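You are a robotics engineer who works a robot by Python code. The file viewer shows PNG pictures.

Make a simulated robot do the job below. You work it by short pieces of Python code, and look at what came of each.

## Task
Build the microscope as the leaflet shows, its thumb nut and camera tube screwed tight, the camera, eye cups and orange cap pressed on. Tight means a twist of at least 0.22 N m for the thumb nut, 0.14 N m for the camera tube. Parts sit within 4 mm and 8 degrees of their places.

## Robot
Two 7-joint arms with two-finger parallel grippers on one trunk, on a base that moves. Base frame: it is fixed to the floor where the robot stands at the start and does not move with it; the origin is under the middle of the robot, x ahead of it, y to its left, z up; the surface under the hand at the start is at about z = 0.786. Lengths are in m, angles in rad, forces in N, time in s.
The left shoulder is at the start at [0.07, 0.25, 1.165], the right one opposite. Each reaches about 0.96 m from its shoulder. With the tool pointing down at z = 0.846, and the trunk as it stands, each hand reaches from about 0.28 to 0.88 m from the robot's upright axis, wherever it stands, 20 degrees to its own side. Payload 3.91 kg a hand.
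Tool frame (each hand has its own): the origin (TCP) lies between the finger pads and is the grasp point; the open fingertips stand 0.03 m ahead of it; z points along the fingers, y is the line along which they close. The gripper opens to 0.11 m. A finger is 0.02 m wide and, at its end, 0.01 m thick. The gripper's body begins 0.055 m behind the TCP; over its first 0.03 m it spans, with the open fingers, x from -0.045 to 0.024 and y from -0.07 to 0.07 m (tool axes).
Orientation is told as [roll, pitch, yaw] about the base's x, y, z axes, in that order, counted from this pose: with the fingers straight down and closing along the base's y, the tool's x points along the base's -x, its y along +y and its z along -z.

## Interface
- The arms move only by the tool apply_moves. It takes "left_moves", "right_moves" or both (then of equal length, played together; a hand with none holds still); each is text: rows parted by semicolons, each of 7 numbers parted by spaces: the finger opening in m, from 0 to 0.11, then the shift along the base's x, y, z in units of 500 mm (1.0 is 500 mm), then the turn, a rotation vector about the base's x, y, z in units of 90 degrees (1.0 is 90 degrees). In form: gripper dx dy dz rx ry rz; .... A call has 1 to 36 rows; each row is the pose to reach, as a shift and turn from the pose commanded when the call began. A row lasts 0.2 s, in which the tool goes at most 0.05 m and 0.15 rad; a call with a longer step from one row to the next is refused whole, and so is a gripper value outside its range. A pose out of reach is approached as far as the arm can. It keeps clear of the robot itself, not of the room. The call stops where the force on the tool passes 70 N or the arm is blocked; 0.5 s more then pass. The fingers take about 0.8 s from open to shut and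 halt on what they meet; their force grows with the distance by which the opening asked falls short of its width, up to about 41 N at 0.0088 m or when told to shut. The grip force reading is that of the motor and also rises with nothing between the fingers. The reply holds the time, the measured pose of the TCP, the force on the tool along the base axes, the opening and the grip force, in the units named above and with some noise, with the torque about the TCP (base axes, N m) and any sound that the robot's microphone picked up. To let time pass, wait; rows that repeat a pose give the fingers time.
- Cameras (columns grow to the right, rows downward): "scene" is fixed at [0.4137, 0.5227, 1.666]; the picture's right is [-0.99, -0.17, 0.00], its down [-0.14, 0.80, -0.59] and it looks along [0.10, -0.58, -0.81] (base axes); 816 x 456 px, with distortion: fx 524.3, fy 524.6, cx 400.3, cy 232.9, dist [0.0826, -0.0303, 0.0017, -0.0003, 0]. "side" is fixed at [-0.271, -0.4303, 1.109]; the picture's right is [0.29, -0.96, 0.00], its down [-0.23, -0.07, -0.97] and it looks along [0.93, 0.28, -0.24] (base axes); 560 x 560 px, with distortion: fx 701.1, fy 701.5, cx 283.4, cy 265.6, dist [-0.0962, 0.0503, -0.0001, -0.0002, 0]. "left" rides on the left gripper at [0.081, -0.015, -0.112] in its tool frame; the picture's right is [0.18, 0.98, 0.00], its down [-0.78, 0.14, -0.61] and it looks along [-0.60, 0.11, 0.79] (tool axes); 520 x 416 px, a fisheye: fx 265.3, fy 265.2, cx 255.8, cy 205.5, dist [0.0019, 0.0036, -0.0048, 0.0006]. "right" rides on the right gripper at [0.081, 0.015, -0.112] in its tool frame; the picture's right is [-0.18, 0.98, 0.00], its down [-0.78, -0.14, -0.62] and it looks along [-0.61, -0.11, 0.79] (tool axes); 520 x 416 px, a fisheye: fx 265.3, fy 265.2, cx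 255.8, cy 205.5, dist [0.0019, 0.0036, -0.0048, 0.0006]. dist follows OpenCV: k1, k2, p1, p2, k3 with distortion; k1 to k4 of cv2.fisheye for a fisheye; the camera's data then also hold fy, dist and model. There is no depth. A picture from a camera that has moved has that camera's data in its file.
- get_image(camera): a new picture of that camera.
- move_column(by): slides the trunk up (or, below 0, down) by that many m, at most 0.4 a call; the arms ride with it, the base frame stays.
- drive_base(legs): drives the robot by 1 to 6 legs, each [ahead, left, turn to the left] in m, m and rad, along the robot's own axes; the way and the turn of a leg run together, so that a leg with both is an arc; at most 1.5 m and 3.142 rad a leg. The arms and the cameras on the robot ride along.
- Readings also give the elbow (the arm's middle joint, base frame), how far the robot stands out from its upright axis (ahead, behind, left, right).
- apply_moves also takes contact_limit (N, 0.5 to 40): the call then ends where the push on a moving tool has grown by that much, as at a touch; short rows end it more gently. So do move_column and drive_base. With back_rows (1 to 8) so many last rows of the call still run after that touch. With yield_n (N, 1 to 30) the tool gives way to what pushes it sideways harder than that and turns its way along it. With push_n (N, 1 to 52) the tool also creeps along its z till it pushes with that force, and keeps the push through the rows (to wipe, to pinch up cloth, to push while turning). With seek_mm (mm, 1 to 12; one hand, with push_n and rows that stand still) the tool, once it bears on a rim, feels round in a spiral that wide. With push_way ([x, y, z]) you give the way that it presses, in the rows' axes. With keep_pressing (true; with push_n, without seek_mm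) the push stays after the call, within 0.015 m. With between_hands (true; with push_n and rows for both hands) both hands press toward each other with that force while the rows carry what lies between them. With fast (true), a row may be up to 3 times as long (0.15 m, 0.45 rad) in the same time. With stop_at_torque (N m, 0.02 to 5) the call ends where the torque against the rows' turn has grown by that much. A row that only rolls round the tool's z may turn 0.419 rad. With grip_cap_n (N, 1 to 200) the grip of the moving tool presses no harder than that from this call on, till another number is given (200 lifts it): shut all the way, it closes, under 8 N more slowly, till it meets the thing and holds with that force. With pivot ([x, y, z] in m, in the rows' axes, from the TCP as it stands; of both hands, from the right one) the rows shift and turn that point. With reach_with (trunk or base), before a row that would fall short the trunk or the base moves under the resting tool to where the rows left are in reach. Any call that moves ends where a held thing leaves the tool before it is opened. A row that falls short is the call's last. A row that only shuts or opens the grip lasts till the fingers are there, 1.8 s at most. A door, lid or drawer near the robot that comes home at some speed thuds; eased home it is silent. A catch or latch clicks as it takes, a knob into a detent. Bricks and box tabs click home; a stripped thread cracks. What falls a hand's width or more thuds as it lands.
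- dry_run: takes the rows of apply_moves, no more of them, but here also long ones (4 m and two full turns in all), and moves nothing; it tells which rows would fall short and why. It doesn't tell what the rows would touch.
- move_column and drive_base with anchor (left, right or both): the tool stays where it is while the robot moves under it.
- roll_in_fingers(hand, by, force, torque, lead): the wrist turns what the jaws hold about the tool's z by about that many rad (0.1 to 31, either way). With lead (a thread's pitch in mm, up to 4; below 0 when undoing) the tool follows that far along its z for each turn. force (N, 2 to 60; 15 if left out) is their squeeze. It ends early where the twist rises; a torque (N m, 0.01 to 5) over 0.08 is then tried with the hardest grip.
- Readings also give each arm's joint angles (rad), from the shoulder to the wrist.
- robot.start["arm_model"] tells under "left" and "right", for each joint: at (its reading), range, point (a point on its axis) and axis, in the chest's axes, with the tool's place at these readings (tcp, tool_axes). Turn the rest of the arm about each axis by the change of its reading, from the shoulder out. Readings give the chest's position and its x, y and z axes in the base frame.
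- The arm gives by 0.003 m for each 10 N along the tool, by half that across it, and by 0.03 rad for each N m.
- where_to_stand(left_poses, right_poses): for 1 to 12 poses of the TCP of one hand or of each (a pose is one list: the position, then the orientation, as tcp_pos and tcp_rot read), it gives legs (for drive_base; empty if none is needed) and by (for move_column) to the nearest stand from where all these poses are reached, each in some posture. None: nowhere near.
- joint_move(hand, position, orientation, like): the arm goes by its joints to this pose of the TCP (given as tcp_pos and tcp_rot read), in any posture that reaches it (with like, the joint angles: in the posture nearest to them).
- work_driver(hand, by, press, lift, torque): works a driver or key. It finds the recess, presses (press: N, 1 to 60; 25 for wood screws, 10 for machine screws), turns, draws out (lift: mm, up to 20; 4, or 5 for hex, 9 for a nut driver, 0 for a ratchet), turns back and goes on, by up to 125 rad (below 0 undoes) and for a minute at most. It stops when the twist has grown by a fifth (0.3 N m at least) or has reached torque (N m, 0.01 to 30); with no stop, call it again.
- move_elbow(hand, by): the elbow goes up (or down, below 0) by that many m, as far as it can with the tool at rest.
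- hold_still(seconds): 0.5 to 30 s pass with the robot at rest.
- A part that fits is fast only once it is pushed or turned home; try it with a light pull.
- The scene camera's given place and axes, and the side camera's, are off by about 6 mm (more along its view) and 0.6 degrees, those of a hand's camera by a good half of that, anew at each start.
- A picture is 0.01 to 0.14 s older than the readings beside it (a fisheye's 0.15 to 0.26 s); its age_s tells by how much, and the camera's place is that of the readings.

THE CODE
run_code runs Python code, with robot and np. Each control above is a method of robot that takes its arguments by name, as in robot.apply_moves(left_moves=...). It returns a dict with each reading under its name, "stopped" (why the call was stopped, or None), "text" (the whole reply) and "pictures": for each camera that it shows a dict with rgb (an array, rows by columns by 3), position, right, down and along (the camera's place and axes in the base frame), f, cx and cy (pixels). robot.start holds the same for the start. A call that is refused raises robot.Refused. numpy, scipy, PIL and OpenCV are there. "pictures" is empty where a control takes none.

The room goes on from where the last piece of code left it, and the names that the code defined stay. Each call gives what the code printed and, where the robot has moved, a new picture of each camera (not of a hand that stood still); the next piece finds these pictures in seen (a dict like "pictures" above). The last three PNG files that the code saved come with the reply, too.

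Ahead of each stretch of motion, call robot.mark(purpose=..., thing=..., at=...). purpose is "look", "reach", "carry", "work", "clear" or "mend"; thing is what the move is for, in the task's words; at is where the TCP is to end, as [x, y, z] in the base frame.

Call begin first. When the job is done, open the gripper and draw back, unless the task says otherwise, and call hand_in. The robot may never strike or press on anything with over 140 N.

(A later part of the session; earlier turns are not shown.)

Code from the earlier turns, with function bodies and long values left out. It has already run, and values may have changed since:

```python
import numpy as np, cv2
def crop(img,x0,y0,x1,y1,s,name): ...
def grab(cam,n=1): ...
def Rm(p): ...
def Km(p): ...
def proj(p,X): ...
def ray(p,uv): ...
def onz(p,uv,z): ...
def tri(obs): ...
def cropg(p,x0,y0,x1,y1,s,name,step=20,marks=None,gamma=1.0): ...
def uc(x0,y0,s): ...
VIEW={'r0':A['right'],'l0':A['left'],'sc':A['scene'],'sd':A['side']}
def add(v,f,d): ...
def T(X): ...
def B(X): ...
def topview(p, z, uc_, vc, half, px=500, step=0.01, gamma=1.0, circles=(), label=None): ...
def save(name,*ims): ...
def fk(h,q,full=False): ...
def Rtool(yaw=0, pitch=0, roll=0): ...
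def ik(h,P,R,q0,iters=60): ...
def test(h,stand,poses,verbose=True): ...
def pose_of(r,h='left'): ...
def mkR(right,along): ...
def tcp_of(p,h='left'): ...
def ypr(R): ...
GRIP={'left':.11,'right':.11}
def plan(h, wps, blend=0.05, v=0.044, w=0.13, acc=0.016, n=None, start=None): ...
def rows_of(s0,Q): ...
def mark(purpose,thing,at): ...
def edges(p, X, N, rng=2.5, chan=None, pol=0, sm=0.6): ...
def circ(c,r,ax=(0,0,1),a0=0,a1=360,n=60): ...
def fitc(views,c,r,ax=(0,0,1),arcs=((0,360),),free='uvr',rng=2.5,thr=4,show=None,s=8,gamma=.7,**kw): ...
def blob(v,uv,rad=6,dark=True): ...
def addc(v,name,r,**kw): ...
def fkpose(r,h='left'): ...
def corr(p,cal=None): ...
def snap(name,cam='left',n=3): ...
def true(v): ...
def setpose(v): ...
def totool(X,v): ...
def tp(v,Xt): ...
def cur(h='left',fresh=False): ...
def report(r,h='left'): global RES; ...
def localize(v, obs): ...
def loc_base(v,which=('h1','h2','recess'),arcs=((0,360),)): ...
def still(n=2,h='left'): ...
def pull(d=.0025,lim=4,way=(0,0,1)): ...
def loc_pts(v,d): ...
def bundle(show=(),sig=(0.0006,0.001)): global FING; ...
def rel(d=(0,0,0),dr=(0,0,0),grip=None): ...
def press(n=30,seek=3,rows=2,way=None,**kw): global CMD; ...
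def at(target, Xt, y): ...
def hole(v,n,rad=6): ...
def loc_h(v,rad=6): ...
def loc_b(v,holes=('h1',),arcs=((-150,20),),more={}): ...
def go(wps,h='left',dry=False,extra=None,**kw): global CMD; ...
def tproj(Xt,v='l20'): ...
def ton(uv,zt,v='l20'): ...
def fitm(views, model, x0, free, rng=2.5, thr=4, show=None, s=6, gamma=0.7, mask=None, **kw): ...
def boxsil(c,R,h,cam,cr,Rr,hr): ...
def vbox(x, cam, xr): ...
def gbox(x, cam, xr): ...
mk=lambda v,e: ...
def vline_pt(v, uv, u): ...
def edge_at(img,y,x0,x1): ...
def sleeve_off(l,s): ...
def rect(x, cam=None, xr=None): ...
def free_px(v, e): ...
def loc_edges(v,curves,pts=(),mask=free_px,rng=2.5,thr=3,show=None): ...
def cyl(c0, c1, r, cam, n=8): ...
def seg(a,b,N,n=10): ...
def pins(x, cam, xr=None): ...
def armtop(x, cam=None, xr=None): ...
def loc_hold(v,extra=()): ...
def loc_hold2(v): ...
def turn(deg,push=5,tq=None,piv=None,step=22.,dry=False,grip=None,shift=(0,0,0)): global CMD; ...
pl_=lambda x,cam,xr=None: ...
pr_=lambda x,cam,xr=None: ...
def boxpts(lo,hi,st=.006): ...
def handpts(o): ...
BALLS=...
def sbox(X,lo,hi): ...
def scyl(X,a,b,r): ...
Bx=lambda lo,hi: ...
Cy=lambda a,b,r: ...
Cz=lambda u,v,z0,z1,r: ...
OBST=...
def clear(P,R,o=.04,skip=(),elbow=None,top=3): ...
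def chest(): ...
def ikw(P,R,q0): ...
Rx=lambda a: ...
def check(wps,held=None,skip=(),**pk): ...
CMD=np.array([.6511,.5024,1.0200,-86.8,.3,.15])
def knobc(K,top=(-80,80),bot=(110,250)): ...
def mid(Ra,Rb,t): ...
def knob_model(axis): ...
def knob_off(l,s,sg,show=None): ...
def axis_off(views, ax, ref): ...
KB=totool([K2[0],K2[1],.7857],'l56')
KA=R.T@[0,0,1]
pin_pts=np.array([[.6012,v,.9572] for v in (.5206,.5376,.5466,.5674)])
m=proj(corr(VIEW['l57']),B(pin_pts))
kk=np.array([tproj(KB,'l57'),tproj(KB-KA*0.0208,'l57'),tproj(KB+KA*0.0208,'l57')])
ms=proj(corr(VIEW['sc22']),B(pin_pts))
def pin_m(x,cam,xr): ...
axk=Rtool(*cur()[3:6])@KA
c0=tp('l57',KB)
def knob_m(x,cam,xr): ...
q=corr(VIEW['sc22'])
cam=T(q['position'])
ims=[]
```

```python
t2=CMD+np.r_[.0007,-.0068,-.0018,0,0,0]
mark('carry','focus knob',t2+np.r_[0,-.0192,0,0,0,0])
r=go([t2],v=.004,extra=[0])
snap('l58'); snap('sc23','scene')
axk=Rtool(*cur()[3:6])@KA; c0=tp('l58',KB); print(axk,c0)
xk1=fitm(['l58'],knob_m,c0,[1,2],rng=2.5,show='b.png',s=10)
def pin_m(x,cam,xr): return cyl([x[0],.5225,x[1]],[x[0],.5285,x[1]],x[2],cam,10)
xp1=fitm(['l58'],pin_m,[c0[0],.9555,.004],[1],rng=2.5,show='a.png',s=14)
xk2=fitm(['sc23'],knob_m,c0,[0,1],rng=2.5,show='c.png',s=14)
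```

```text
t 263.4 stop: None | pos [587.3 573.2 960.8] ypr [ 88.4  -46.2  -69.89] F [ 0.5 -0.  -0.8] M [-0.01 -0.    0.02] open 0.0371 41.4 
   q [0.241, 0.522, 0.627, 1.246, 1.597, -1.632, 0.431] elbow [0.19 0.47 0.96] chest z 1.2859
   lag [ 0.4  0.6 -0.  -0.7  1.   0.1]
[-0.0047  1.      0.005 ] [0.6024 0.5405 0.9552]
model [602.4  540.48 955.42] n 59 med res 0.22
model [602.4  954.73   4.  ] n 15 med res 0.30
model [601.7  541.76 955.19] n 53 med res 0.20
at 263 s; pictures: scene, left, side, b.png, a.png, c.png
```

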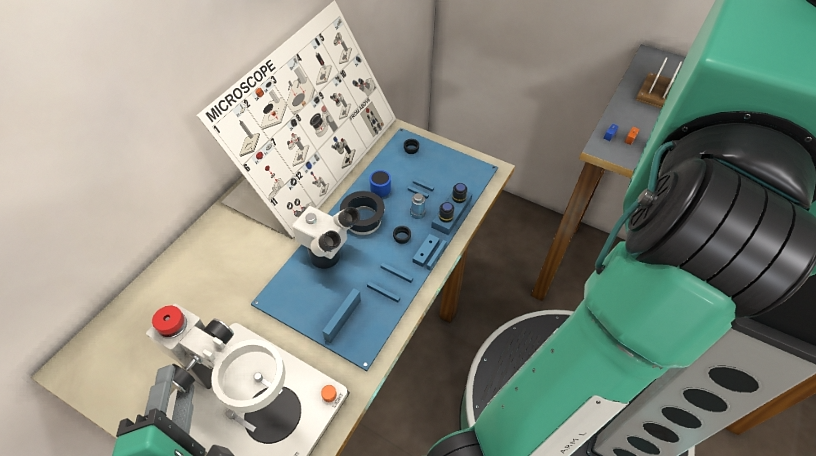

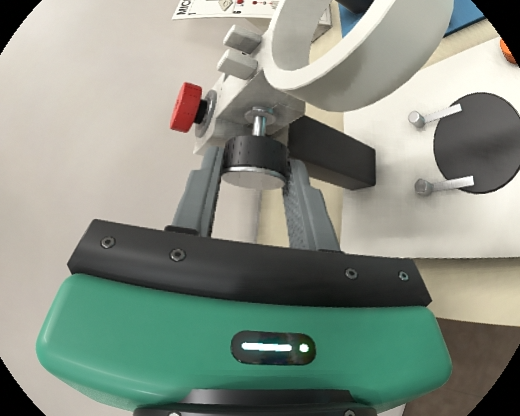

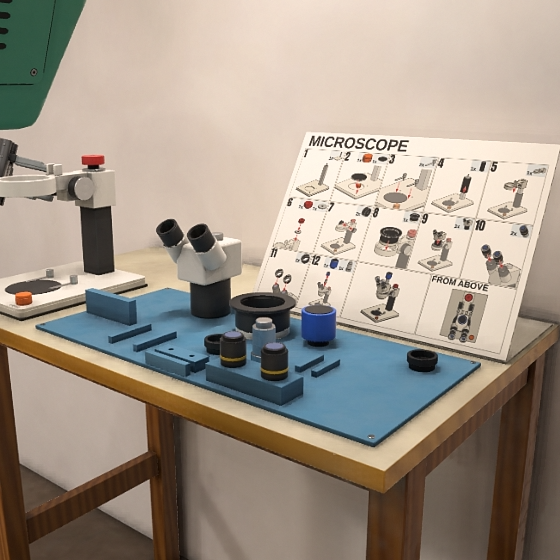

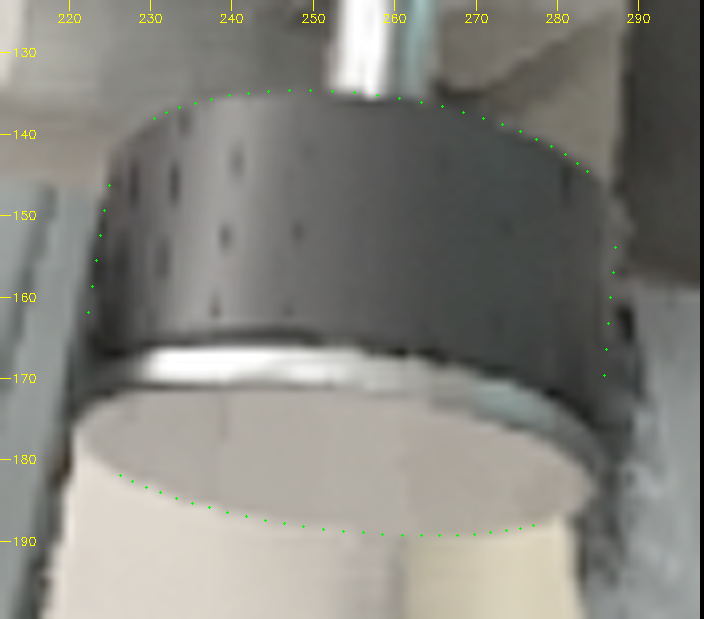

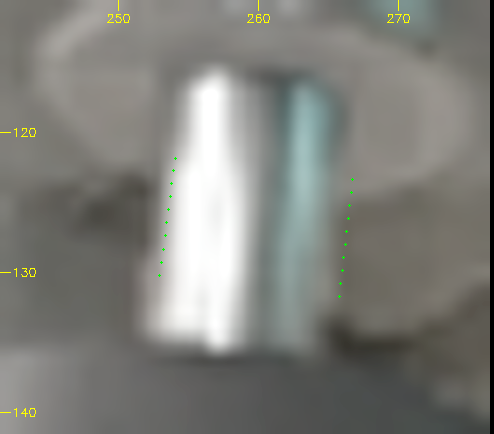

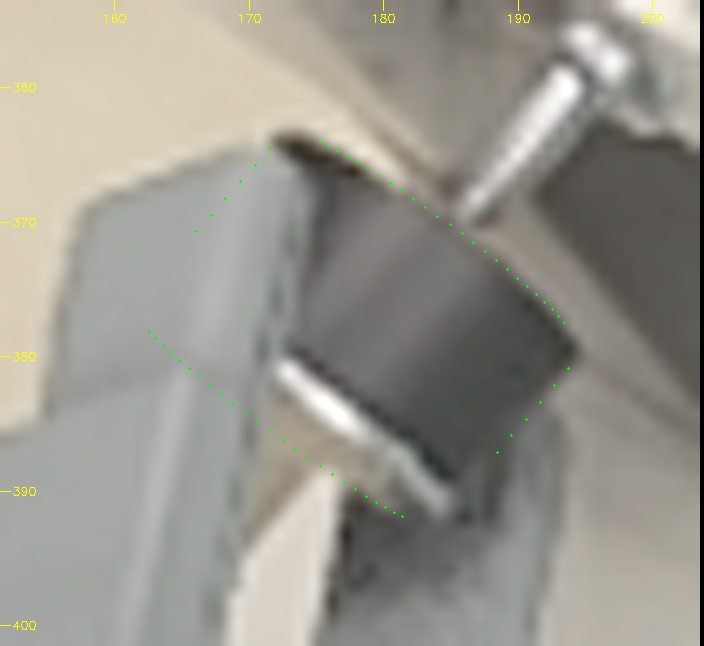

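```python
t3=CMD+np.r_[-.0002,-.0235,0,0,0,0]
mark('work','focus knob',t3)
r=go([t3],v=.005,contact_limit=8)
print(np.round((cur()[:3]+Rtool(*cur()[3:6])@KB)*1000,1))
```

```text
t 264.6 stop: stopped in row 3 (left hand): the force on the tool changed by as much as was asked; the commanded pose now lies on the row's line, as far along as the tool got | pos [586.1 571.8 960.5] ypr [ 88.46 -46.09 -69.71] F [0.9 3.2 0.1] M [-0.03 -0.01  0.06] open 0.0371 40.7 
   q [0.236, 0.517, 0.627, 1.257, 1.595, -1.627, 0.436] elbow [0.19 0.46 0.96] chest z 1.2859
   > stopped in row 3 (left hand): the force on the tool changed by as much as was asked; the commanded pose now lies on the row's line, as far along as the tool got
[601.4 539.2 954.7]
at 265 s; pictures: scene, side
```

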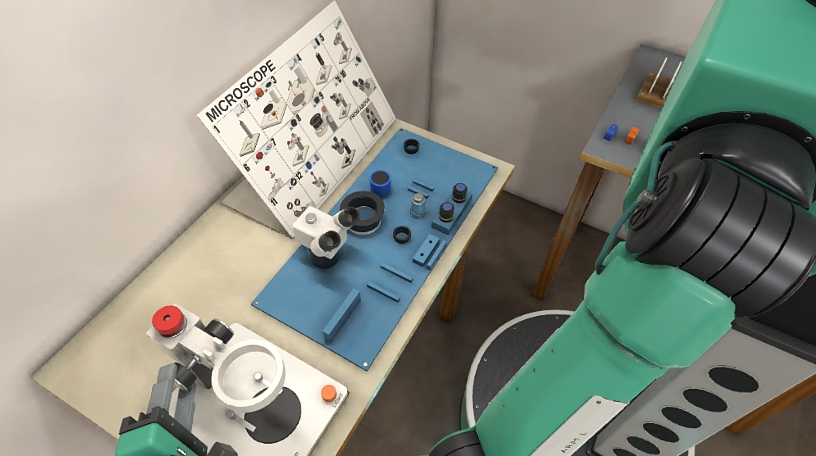

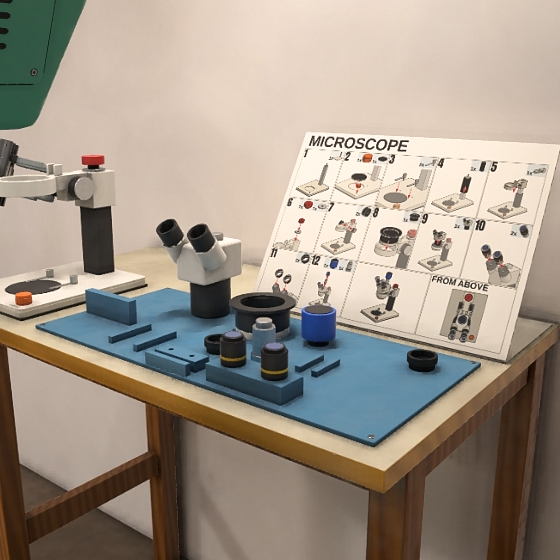

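```python
snap('l59',n=5); snap('sc24','scene',n=6)
axk=Rtool(*cur()[3:6])@KA; c0=tp('l59',KB); print(axk,c0,CMD)
xk1=fitm(['l59'],knob_m,c0,[1,2],rng=2.5)
q=corr(VIEW['l59']); cam=T(q['position']); print(cam)
ims=[cropg(VIEW['l59'],238,104,282,146,14,None,5,marks=[proj(q,B(X)) for X,N in cyl([xk1[0],.5215,xk1[2]],[xk1[0],.5305,xk1[2]],.004,cam,8)+[circ([xk1[0],.5206,xk1[2]],.010,(0,1,0),n=40)]],gamma=1)]
xk2=fitm(['sc24'],knob_m,c0,[0,1],rng=2.5)
q=corr(VIEW['sc24']); cam=T(q['position']); print(cam)
ims.append(cropg(VIEW['sc24'],164,350,206,392,14,None,5,marks=[proj(q,B(X)) for X,N in cyl([xk2[0],.5225,xk2[2]],[xk2[0],.5375,xk2[2]],.004,cam,10)+[circ([xk2[0],.5206,xk2[2]],.010,(0,1,0),n=40)]+knob_m(xk2,cam,xk2)],gamma=1))
save('a.png',*ims)
```

```text
[-0.0078  1.      0.0072] [0.6014 0.5392 0.9547] [  0.5869   0.5718   0.9608  89.0603 -47.193  -69.9975]
model [601.35 539.16 954.92] n 58 med res 0.23
[0.4668 0.5998 1.0202]
model [601.6  538.66 954.73] n 55 med res 0.20
[0.2014 0.6318 1.6684]
at 265 s; pictures: a.png
```

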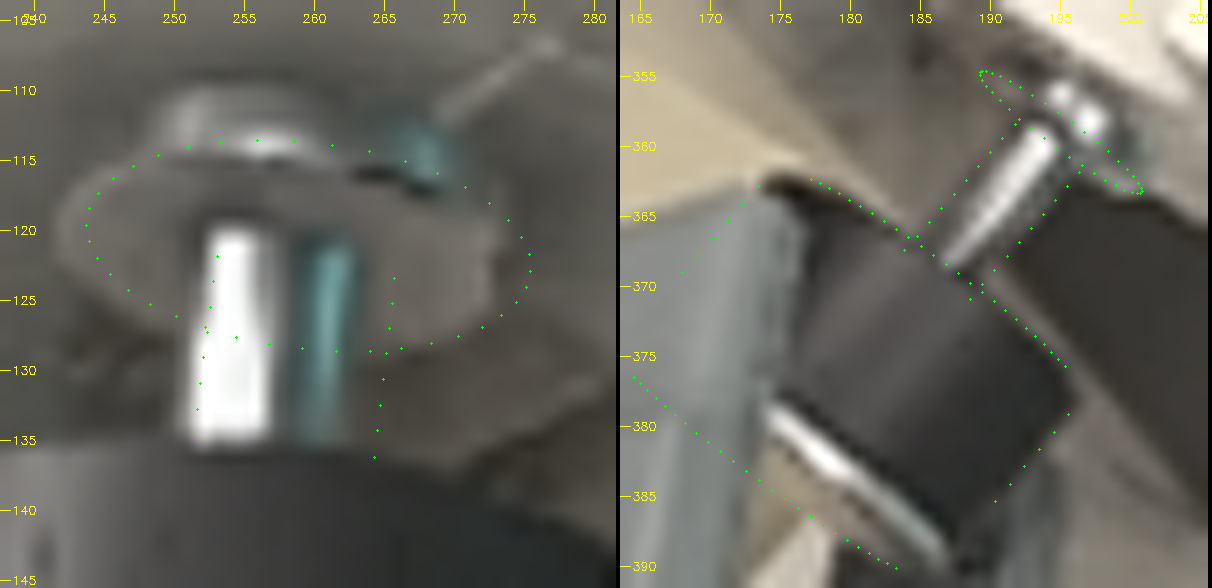

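```python
a=CMD+np.r_[-.0009,.0003,.0016,0,0,0]
t3=a+np.r_[0,-.022,0,0,0,0]
r=go([a,a+np.r_[0,-.002,0,0,0,0],t3],v=.004,acc=.002,blend=.0005,contact_limit=8)
print(np.round((cur()[:3]+Rtool(*cur()[3:6])@KB)*1000,1))
```

```text
t 266.7 stop: stopped in row 8 (left hand): the force on the tool changed by as much as was asked; the commanded pose now lies on the row's line, as far along as the tool got | pos [586.1 555.1 962.3] ypr [ 88.49 -46.06 -69.69] F [ 2.9  3.4 -2.6] M [0.07 0.02 0.11] open 0.0371 41.5 
   q [0.213, 0.487, 0.625, 1.321, 1.588, -1.607, 0.469] elbow [0.18 0.46 0.95] chest z 1.286
   > stopped in row 8 (left hand): the force on the tool changed by as much as was asked; the commanded pose now lies on the row's line, as far along as the tool got
[601.4 522.5 956.5]
at 267 s; pictures: scene, left, side
```

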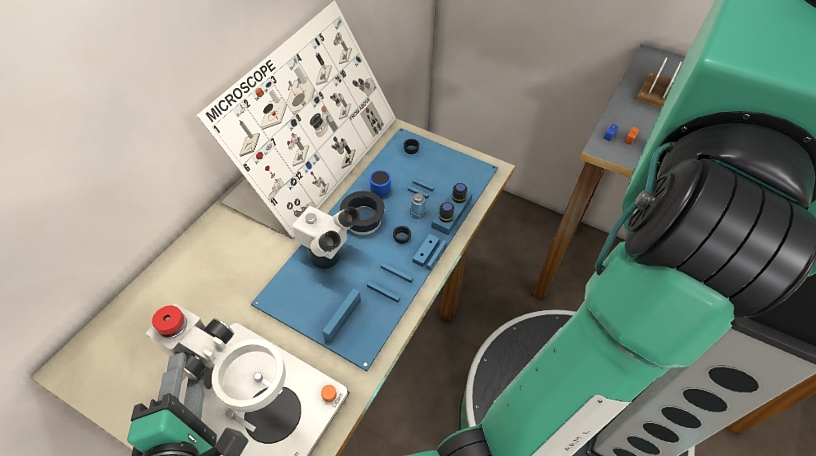

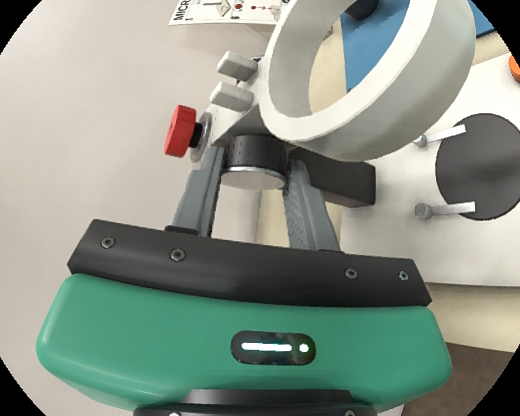

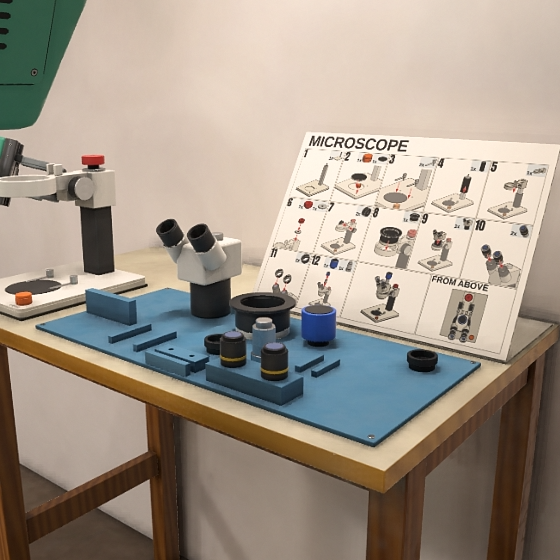

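```python
snap('l60',n=3); snap('sc25','scene',n=6)
q=corr(VIEW['sc25']); cam=T(q['position'])
axk=np.array([0,1.,0]); x=np.array([.6013,.5206,.9562])
mk=[proj(q,B(X)) for X,N in knob_m(x,cam,x)]
axk=np.array([0,-1.,0]); x=np.array([.6013,.4846,.9562]); mk+=[proj(q,B(X)) for X,N in knob_m(x,cam,x)]
save('a.png',cropg(VIEW['sc25'],160,305,250,395,8,None,10,marks=mk,gamma=.8),cropg(VIEW['l60'],205,100,305,200,7,None,10,gamma=.7))
print(Rtool(*CMD[3:6]))
```

```text
[[-0.7004 -0.342   0.6264]
 [-0.6681  0.0056 -0.744 ]
 [ 0.251  -0.9397 -0.2324]]
at 267 s; pictures: a.png
```

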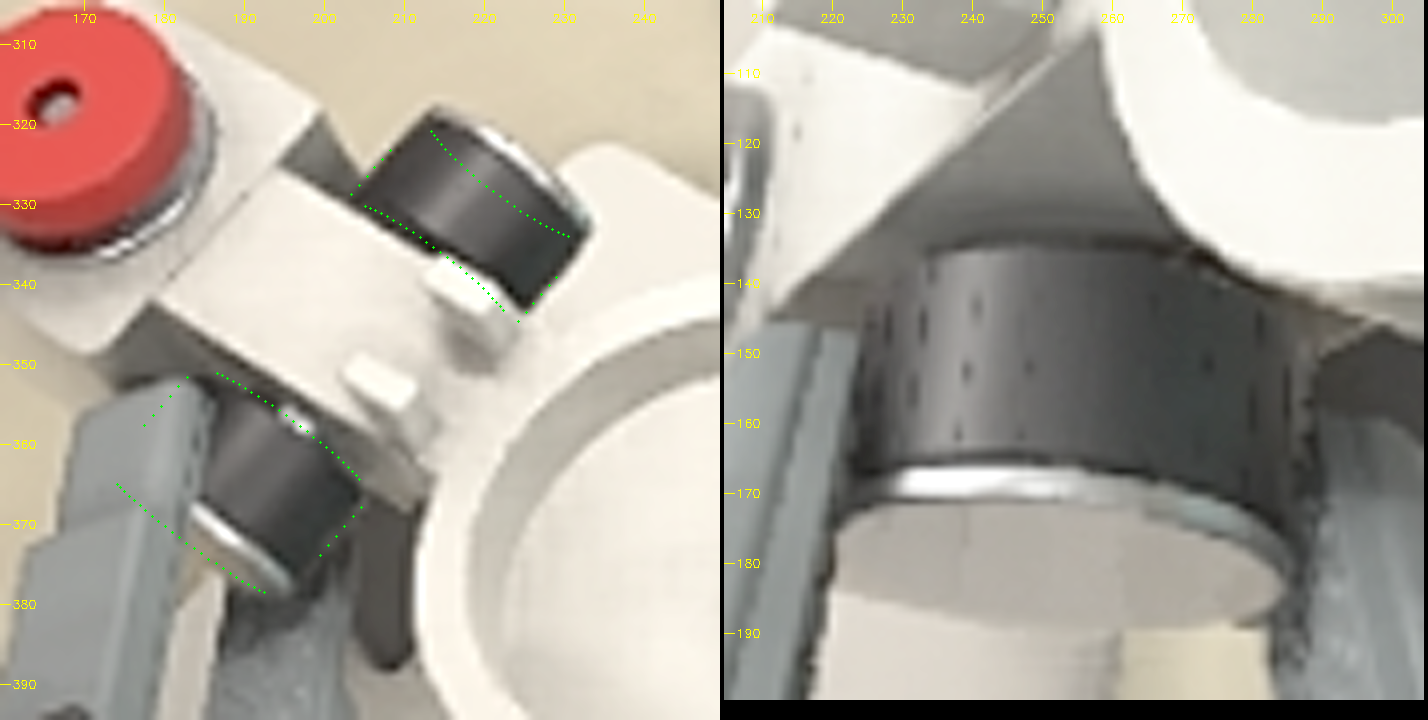

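```python
a=CMD+np.r_[.0004,-.003,-.0004,0,0,0]
r=go([a],v=.003,acc=.002,contact_limit=5)
print(np.round((cur()[:3]+Rtool(*cur()[3:6])@KB)*1000,1),CMD)
snap('sc26','scene',n=6)
d=np.abs(VIEW['sc26']['rgb'].astype(float)-VIEW['sc22']['rgb']).mean(2)
save('a.png',cropg(VIEW['sc26'],160,305,250,395,8,None,10,marks=mk,gamma=.8),cropg(np.dstack([np.clip(d*6,0,255).astype(np.uint8)]*3),130,290,370,456,3,None,20))
```

```text
t 267.9 stop: stopped in row 2 (left hand): the force on the tool changed by as much as was asked; the commanded pose now lies on the row's line, as far along as the tool got | pos [586.  554.9 962.3] ypr [ 88.51 -46.08 -69.68] F [ 2.8  4.8 -2.5] M [-0.01  0.02  0.09] open 0.0371 40.8 
   q [0.213, 0.487, 0.625, 1.321, 1.588, -1.607, 0.469] elbow [0.18 0.46 0.95] chest z 1.286
   > stopped in row 2 (left hand): the force on the tool changed by as much as was asked; the commanded pose now lies on the row's line, as far along as the tool got
[601.3 522.3 956.6] [  0.586    0.5549   0.9624  89.0603 -47.193  -69.9975]
at 268 s; pictures: scene, side, a.png
```

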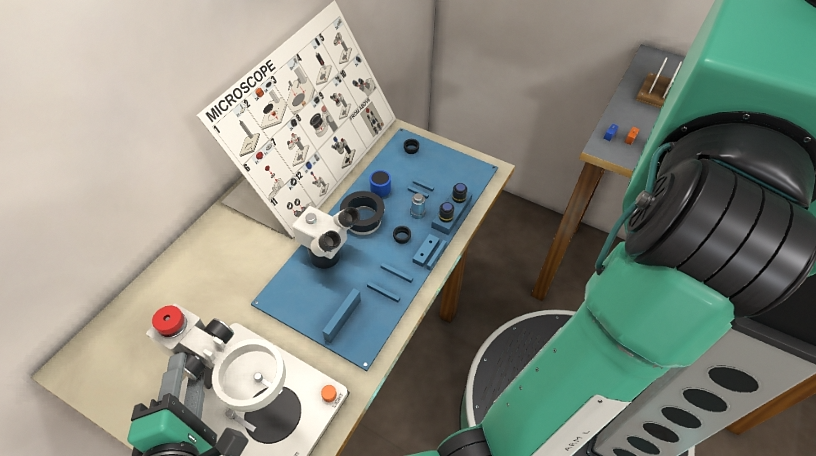

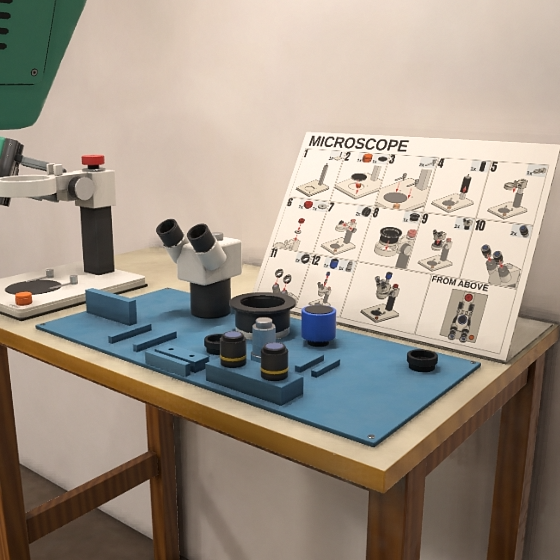

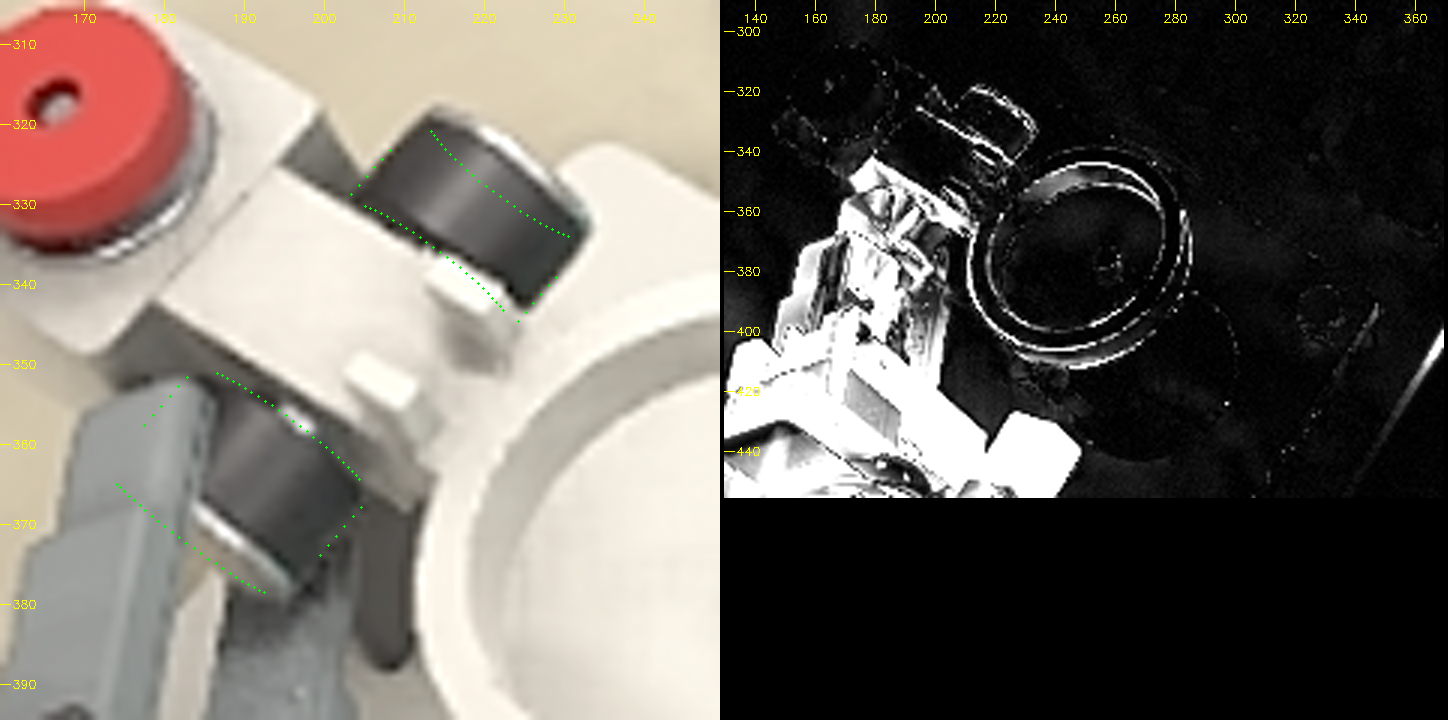

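```python
print(list(VIEW.keys()))
snap('sd23','side',n=8)
cropg(VIEW['sd23'],255,150,545,360,5,'a.png',0)
# which hand views show the leaflet best
for v,p in VIEW.items():
    if p['cam']=='left':
        q=corr(p); c=T(q['position']); out=[]
        for X in ([.76,-.02,.92],[.614,.094,.833],[.62,.205,.88]):
            uv=proj(q,B(np.array(X)))[0]; out.append((np.round(uv).astype(int).tolist(),round(np.linalg.norm(c-X),2)))
        if any(0<o[0][0]<520 and 0<o[0][1]<230 and o[1]<.42 for o in out): print(v,np.round(c,2),out)
```

```text
['r0', 'l0', 'sc', 'sd', 'l1', 'r1', 'l2', 'sc2', 'sd2', 'l3', 'l4', 'l5', 'l6', 'l7', 'l8', 'l9', 'l10', 'l11', 'l12', 'l13', 'l14', 'l15', 'l16', 'l17', 'l18', 'l19', 'l20', 'l21', 'l22', 'l23', 'sc3', 'sd3', 'l24', 'sd4', 'l25', 'sd5', 'sc5', 'l26', 'sd6', 'l27', 'l28', 'l29', 'l30', 'sd7', 'sc7', 'l31', 'sd8', 'l32', 'sd9', 'l33', 'sc10', 'l34', 'l35', 'l36', 'l37', 'l38', 'l39', 'l40', 'l41', 'sd11', 'l42', 'l43', 'sd12', 'l44', 'sd13', 'sc13', 'l45', 'l46', 'sd14', 'l47', 'sd15', 'l48', 'sc15', 'l49', 'l50', 'sd16', 'sc16', 'l51', 'sc17', 'l52', 'sc18', 'l53', 'sc19', 'l54', 'sc20', 'l55', 'sc21', 'sd21', 'l56', 'l57', 'sc22', 'sd22', 'l58', 'sc23', 'l59', 'sc24', 'l60', 'sc25', 'sc26']
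l1 [0.57 0.28 1.15] [([13, 174], 0.42), ([99, 50], 0.37), ([169, 64], 0.29)]
l23 [0.49 0.06 0.94] [([375, 212], 0.29), ([495, 36], 0.17), ([652, 142], 0.21)]
l28 [0.56 0.29 0.96] [([-65, 282], 0.37), ([-19, 112], 0.24), ([44, 163], 0.13)]
l29 [0.56 0.29 0.96] [([-67, 284], 0.37), ([-21, 111], 0.24), ([41, 162], 0.13)]
l30 [0.56 0.49 1.16] [([-46, 165], 0.59), ([2, 64], 0.51), ([26, 70], 0.4)]
l31 [0.56 0.49 1.16] [([-46, 167], 0.59), ([2, 66], 0.51), ([27, 72], 0.4)]
l36 [0.57 0.49 1.14] [([-52, 165], 0.59), ([-3, 61], 0.5), ([21, 66], 0.39)]
l37 [0.57 0.49 1.14] [([-54, 167], 0.58), ([-6, 63], 0.5), ([17, 68], 0.39)]
l38 [0.57 0.49 1.12] [([-61, 174], 0.58), ([-15, 66], 0.49), ([6, 72], 0.37)]
l55 [ 0.39 -0.16  0.88] [([331, 289], 0.4), ([464, 229], 0.34), ([506, 269], 0.43)]
at 268 s; pictures: a.png
```

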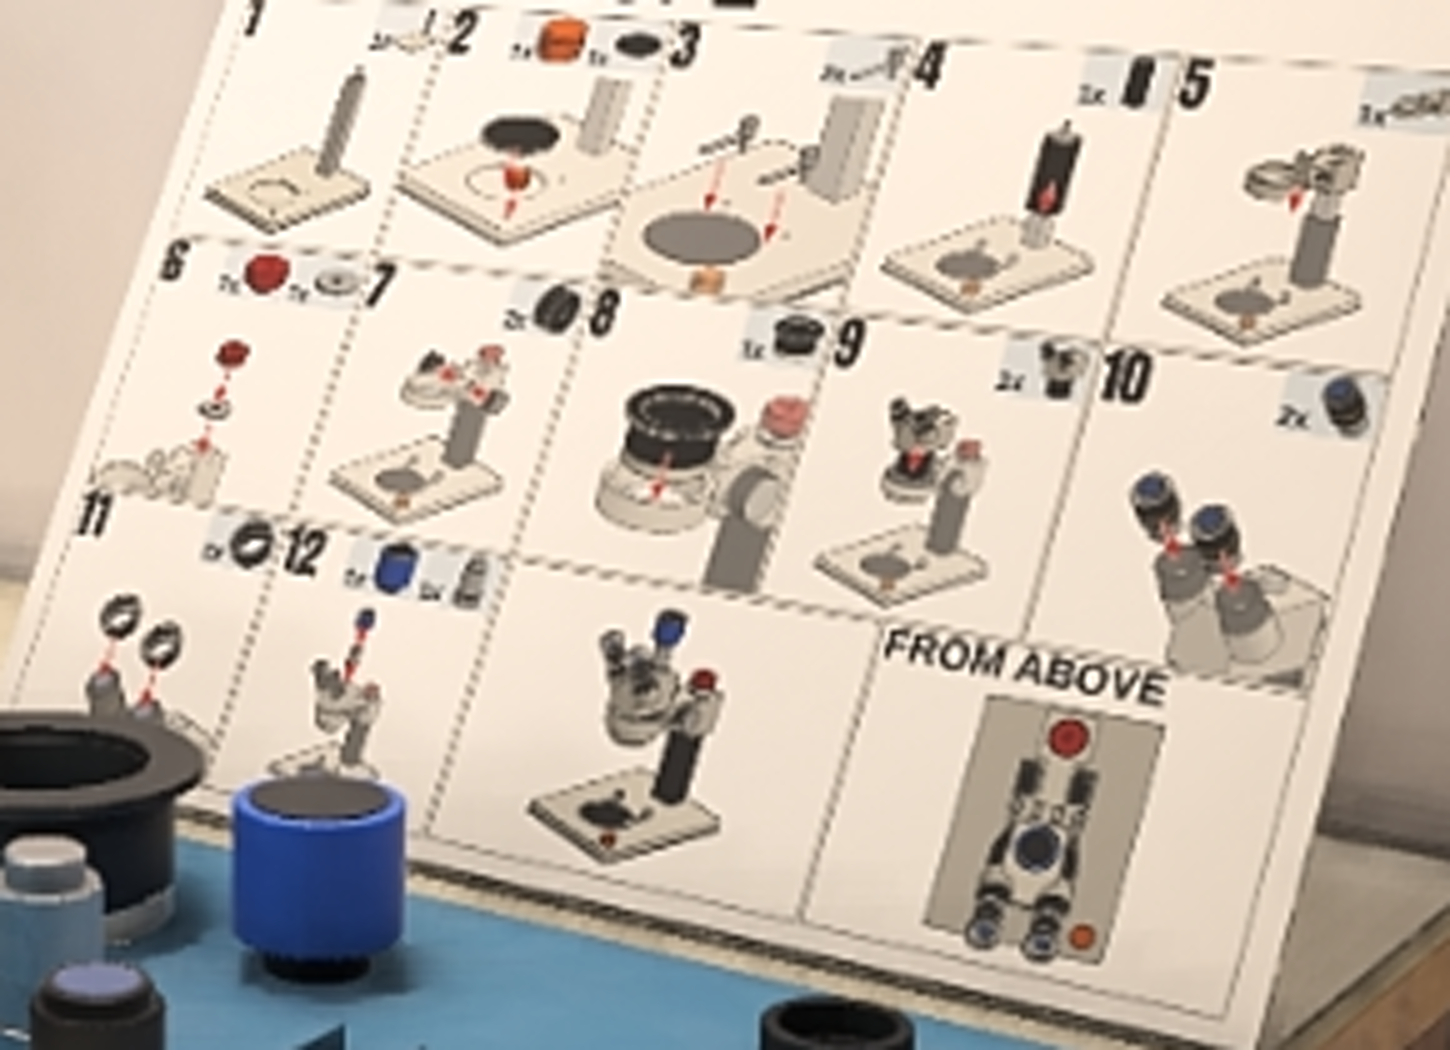

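```python
def around(v,X,rad,s=None,px=460,marks=None,gamma=.7):
    p=VIEW[v]; q=corr(p); X=np.array(X); pts=X+rad*np.vstack([np.eye(3),-np.eye(3)]); uv=proj(q,B(pts)); lo=np.maximum(np.floor(uv.min(0)).astype(int),0); hi=np.minimum(np.ceil(uv.max(0)).astype(int),p['rgb'].shape[1::-1])
    s=s or px/(hi-lo).max()
    print(v,lo,hi,round(s,2))
    return cropg(p,*lo,*hi,s,None,10,marks=None if marks is None else [proj(q,B(m)) for m in marks],gamma=gamma)
cc=np.array([.614,.094,.812])
save('a.png',*[around(v,cc,.06) for v in ('l1','sc26','sd23')])
save('b.png',*[around(v,cc,.06) for v in ('l23','l55','l28')])
```

```text
l1 [71  5] [148  91] 5.35
sc26 [335 193] [385 234] 9.2
sd23 [229 269] [297 353] 5.48
l23 [392   0] [520  99] 3.59
l55 [428 163] [502 263] 4.6
l28 [ 0 28] [ 49 165] 3.36
at 268 s; pictures: a.png, b.png
```

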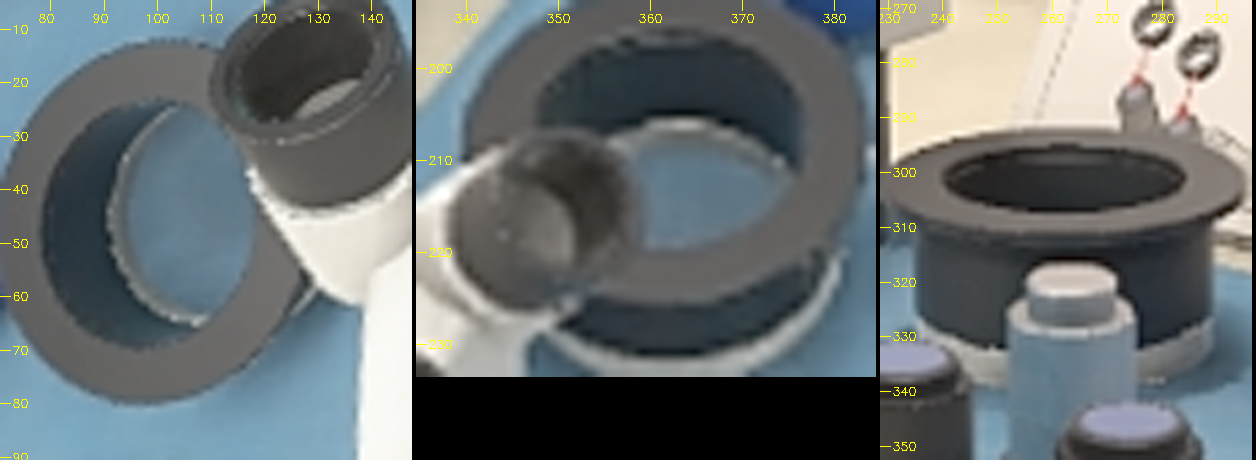

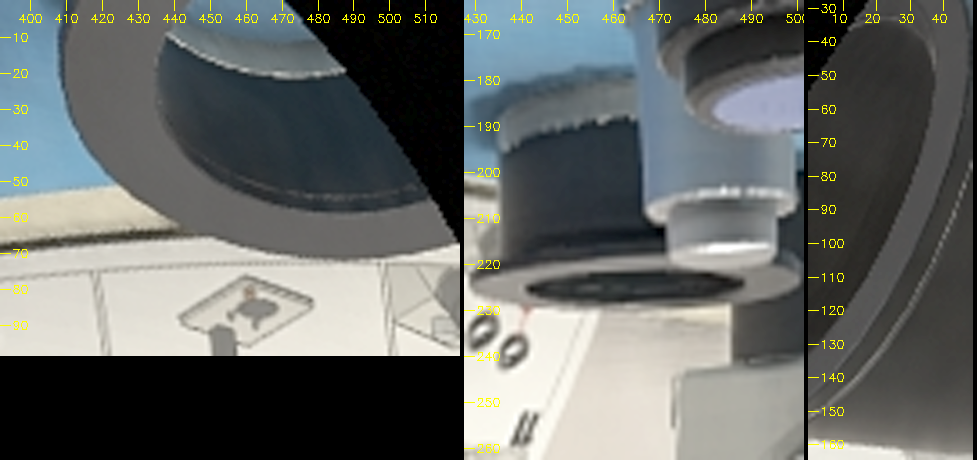

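```python
def o3(v,uv,z): return T(onz(corr(VIEW[v]),uv,z))
# rough centre of the flange top from three views
print(np.round(T(tri([corr(VIEW['l1']),corr(VIEW['sc26']),corr(VIEW['sd23'])],[(100,46.5),(362,208),(262,301.5)])[0]),4) if False else '')
def rayb(v,uv):
    q=corr(VIEW[v]); return T(q['position']),T(ray(q,[uv]))[0]
def trib(obs):
    A_=np.zeros((3,3)); b=np.zeros(3)
    for v,uv in obs:
        c,d=rayb(v,uv); d=d/np.linalg.norm(d); M=np.eye(3)-np.outer(d,d); A_+=M; b+=M@c
    X=np.linalg.solve(A_,b); print(np.round(X*1000,1),[np.round(proj(corr(VIEW[v]),B(X))[0]-uv,1).tolist() for v,uv in obs]); return X
X=trib([('l1',(100,46.5)),('sc26',(362,208)),('sd23',(262.3,301.3)),('l55',(465,224.5))])
xi=fitc(['l1','sc26','sd23','l23'],X,.030,free='uvzr',rng=3,show='a.png',s=6)
xo=fitc(['l1','sc26','l23'],xi[:3],.045,free='r',rng=3,show='b.png',s=6)
```

```text
[609.6  90.9 828.2] [[-1.1, 0.2], [-0.4, 0.0], [-0.6, 0.4], [0.2, -0.2]]
circle [609.41  89.72 829.77  30.76] n 232 med res 0.21
circle [609.41  89.72 829.77  45.93] n 152 med res 0.30
at 268 s; pictures: a.png, b.png
```

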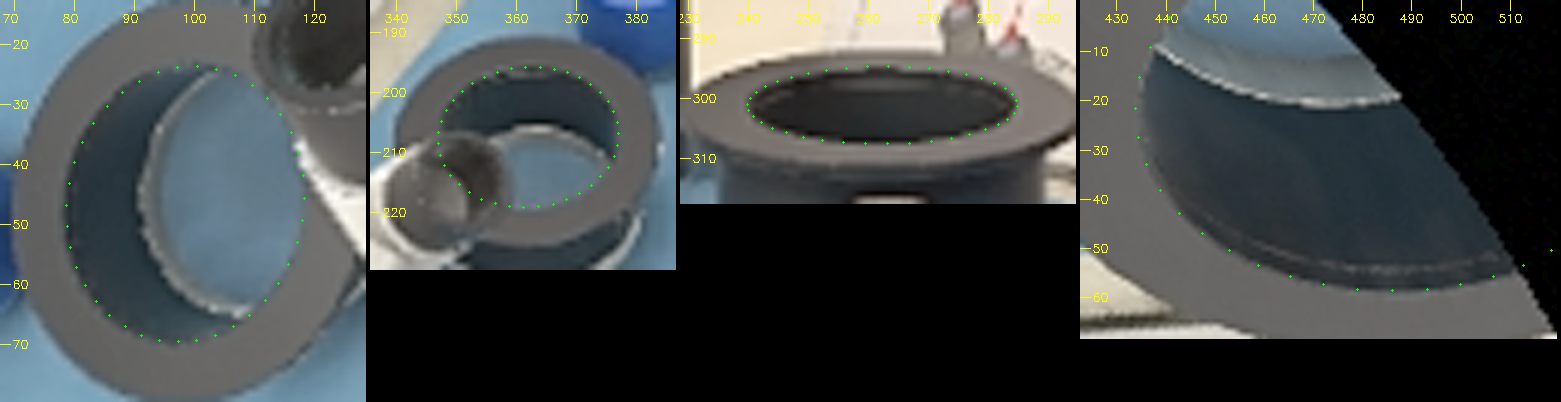

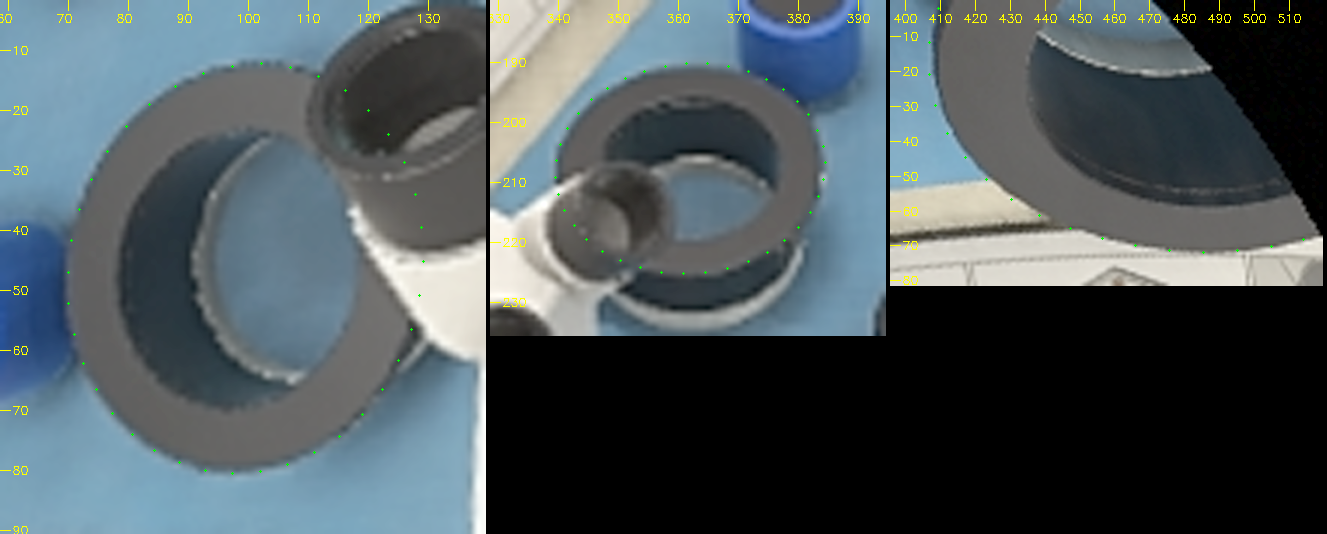

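```python
print(BALLS)
print(robot.start['arm_model']['left'])
COL=np.array([.6094,.0897,.8297])
for yaw in (-90,-60,-45,-30,-15,0,15,60,90):
    print(yaw,clear(COL+[0,0,.025],Rtool(yaw,0,0),.104,skip=('collar','table'),top=4))
```

```text
{'cam': ([0.089, -0.016, -0.122], 0.028), 'bracket': ([0.055, -0.01, -0.14], 0.018), 'wrist': ([0, 0, -0.135], 0.044), 'j6': ([0, 0, -0.19], 0.062)}
{'at': [1.24128, 0.73321, -0.90635, 1.64131, 1.33273, -2.01236, 0.77178], 'range': [[-1.15192, 2.96706], [-0.40143, 2.56563], [-2.56563, 2.56563], [0.03491, 2.51327], [-2.86234, 2.86234], [-2.00713, 2.00713], [-3.00197, 3.00197]], 'point': [[0.0656, 0.1745, 0.0006], [0.0656, 0.2501, 0.0006], [0.15, 0.3304, -0.028], [0.3611, 0.5061, -0.0862], [0.4525, 0.444, -0.0393], [0.6148, 0.2854, 0.0693], [0.6152, 0.2854, 0.0143]], 'axis': [[0.0, -1.0, 0.0001], [0.3199, 0.0001, 0.9474], [-0.704, -0.6693, 0.2378], [0.1392, -0.4583, -0.8778], [-0.6451, 0.6305, -0.4315], [-0.6973, -0.7168, -0.005], [-0.0068, -0.0003, 1.0]], 'slides': [False, False, False, False, False, False, False], 'tcp': [0.6161, 0.2854, -0.1207], 'tool_axes': [[-1.0, -0.0002, -0.0068], [-0.0002, 1.0, 0.0003], [0.0068, 0.0003, -1.0]]}
-90 [(17, 'cam', 'tR'), (23, 'finger', 'cup2'), (36, 'cam', 'tL'), (39, 'body', 'tR')]
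-60 [(28, 'finger', 'cup2'), (30, 'cam', 'tR'), (31, 'body', 'head'), (33, 'finger', 'tube')]
-45 [(20, 'body', 'head'), (30, 'finger', 'head'), (32, 'body', 'tR'), (34, 'finger', 'tube')]
-30 [(14, 'body', 'head'), (19, 'finger', 'tR'), (19, 'body', 'tR'), (20, 'finger', 'cam')]
-15 [(2, 'finger', 'tR'), (4, 'body', 'tR'), (6, 'finger', 'cam'), (13, 'body', 'head')]
0 [(-5, 'body', 'tR'), (-4, 'finger', 'tR'), (1, 'finger', 'cam'), (17, 'body', 'head')]
15 [(-4, 'finger', 'tR'), (-1, 'body', 'tR'), (0, 'finger', 'cam'), (13, 'body', 'head')]
60 [(12, 'body', 'tR'), (26, 'finger', 'tR'), (31, 'finger', 'cup2'), (36, 'body', 'head')]
90 [(20, 'body', 'tR'), (23, 'finger', 'cup2'), (42, 'body', 'head'), (52, 'wrist', 'tR')]
at 268 s; pictures: none, as the robot has not moved
```

```python
OBST['knobL']=Cy([.6013,.5206,.9562],[.6013,.543,.9562],.019)
OBST['collar']=Cz(COL[0],COL[1],.7856,.8297,.046)
zt=Rtool(*CMD[3:6])[:,2]
YC=-52
gC=np.r_[COL[0],COL[1],COL[2]-.0052+.030,YC,0,0]
G0=GRIP['left']; GRIP['left']=.047
wps=[np.r_[CMD[:3]-zt*.055,CMD[3:6],.05],
     np.r_[.525,.585,1.09,55,-18,-52,.06],
     np.r_[.54,.33,1.08,0,0,-18,.09],
     np.r_[COL[0]-.005,COL[1]-.005,1.00,YC,0,0,.106],
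     np.r_[gC[:2],.885,YC,0,0,.106]]
pk=dict(blend=[.025,.08,.1,.06],acc=.012)
RES['left_opening']=.047
check(wps,skip=('knobL',),**pk); Q=go(wps,dry=True,**pk)
GRIP['left']=G0
```

```text
25 rows, joint margin 0.56 [(14, 'finger', 'arm', 0), (21, 'finger', 'block', 0), (21, 'finger', 'ring', 2), (27, 'finger', 'collar', 24), (35, 'finger', 'head', 23), (43, 'finger', 'tR', 22), (64, 'finger', 'tL', 17)] end q [ 1.3  0.4 -1.8  1.6  1.3 -1.3  0.3]
25 rows; every row is in reach
at 268 s; pictures: scene, side
```

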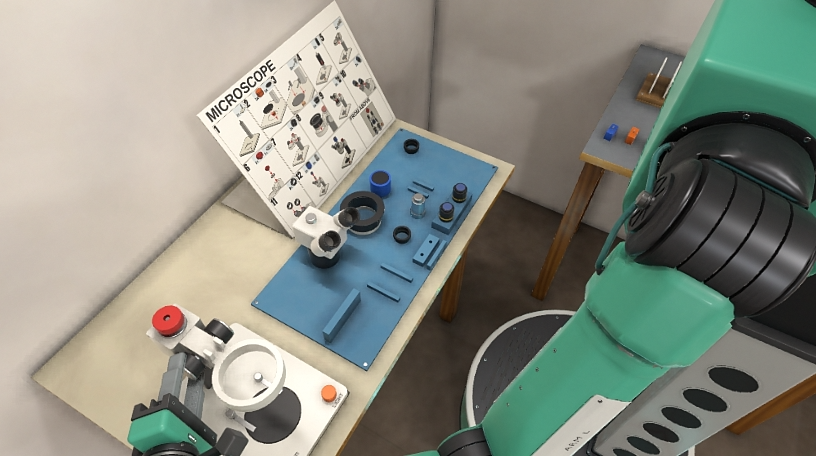

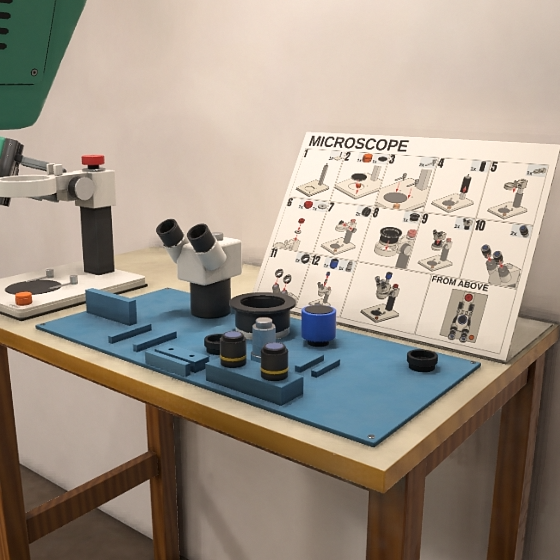

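```python
mark('clear','focus knob',wps[0])
r=go([rel(grip=.047)],n=1)
mark('reach','ring light collar',gC)
r=go(wps,extra=[.106],**pk)
snap('l61'); snap('sc27','scene',n=6); snap('sd24','side',n=6)
```

```text
t 269.2 stop: None | pos [586.4 554.2 961.9] ypr [ 88.24 -46.05 -69.68] F [ 0.4 -0.3  0.8] M [ 0.01  0.   -0.01] open 0.0471 0.1 
   q [0.215, 0.489, 0.623, 1.316, 1.588, -1.609, 0.468] elbow [0.19 0.45 0.95] chest z 1.2864
   lag [ 0.4 -0.8 -0.5 -0.8  1.1  0.3]
t 274.8 stop: None | pos [609.8  87.8 885.6] ypr [-52.17   0.27   0.33] F [-0.7 -0.3  0.1] M [ 0.01  0.   -0.01] open 0.1059 0.0 
   q [1.004, 0.421, -1.328, 1.571, 1.049, -1.553, 0.168] elbow [0.42 0.4  1.09] chest z 1.2866
   lag [ 0.4 -1.9  0.6 -0.2  0.3  0.3]
at 275 s; pictures: scene, left, side
```

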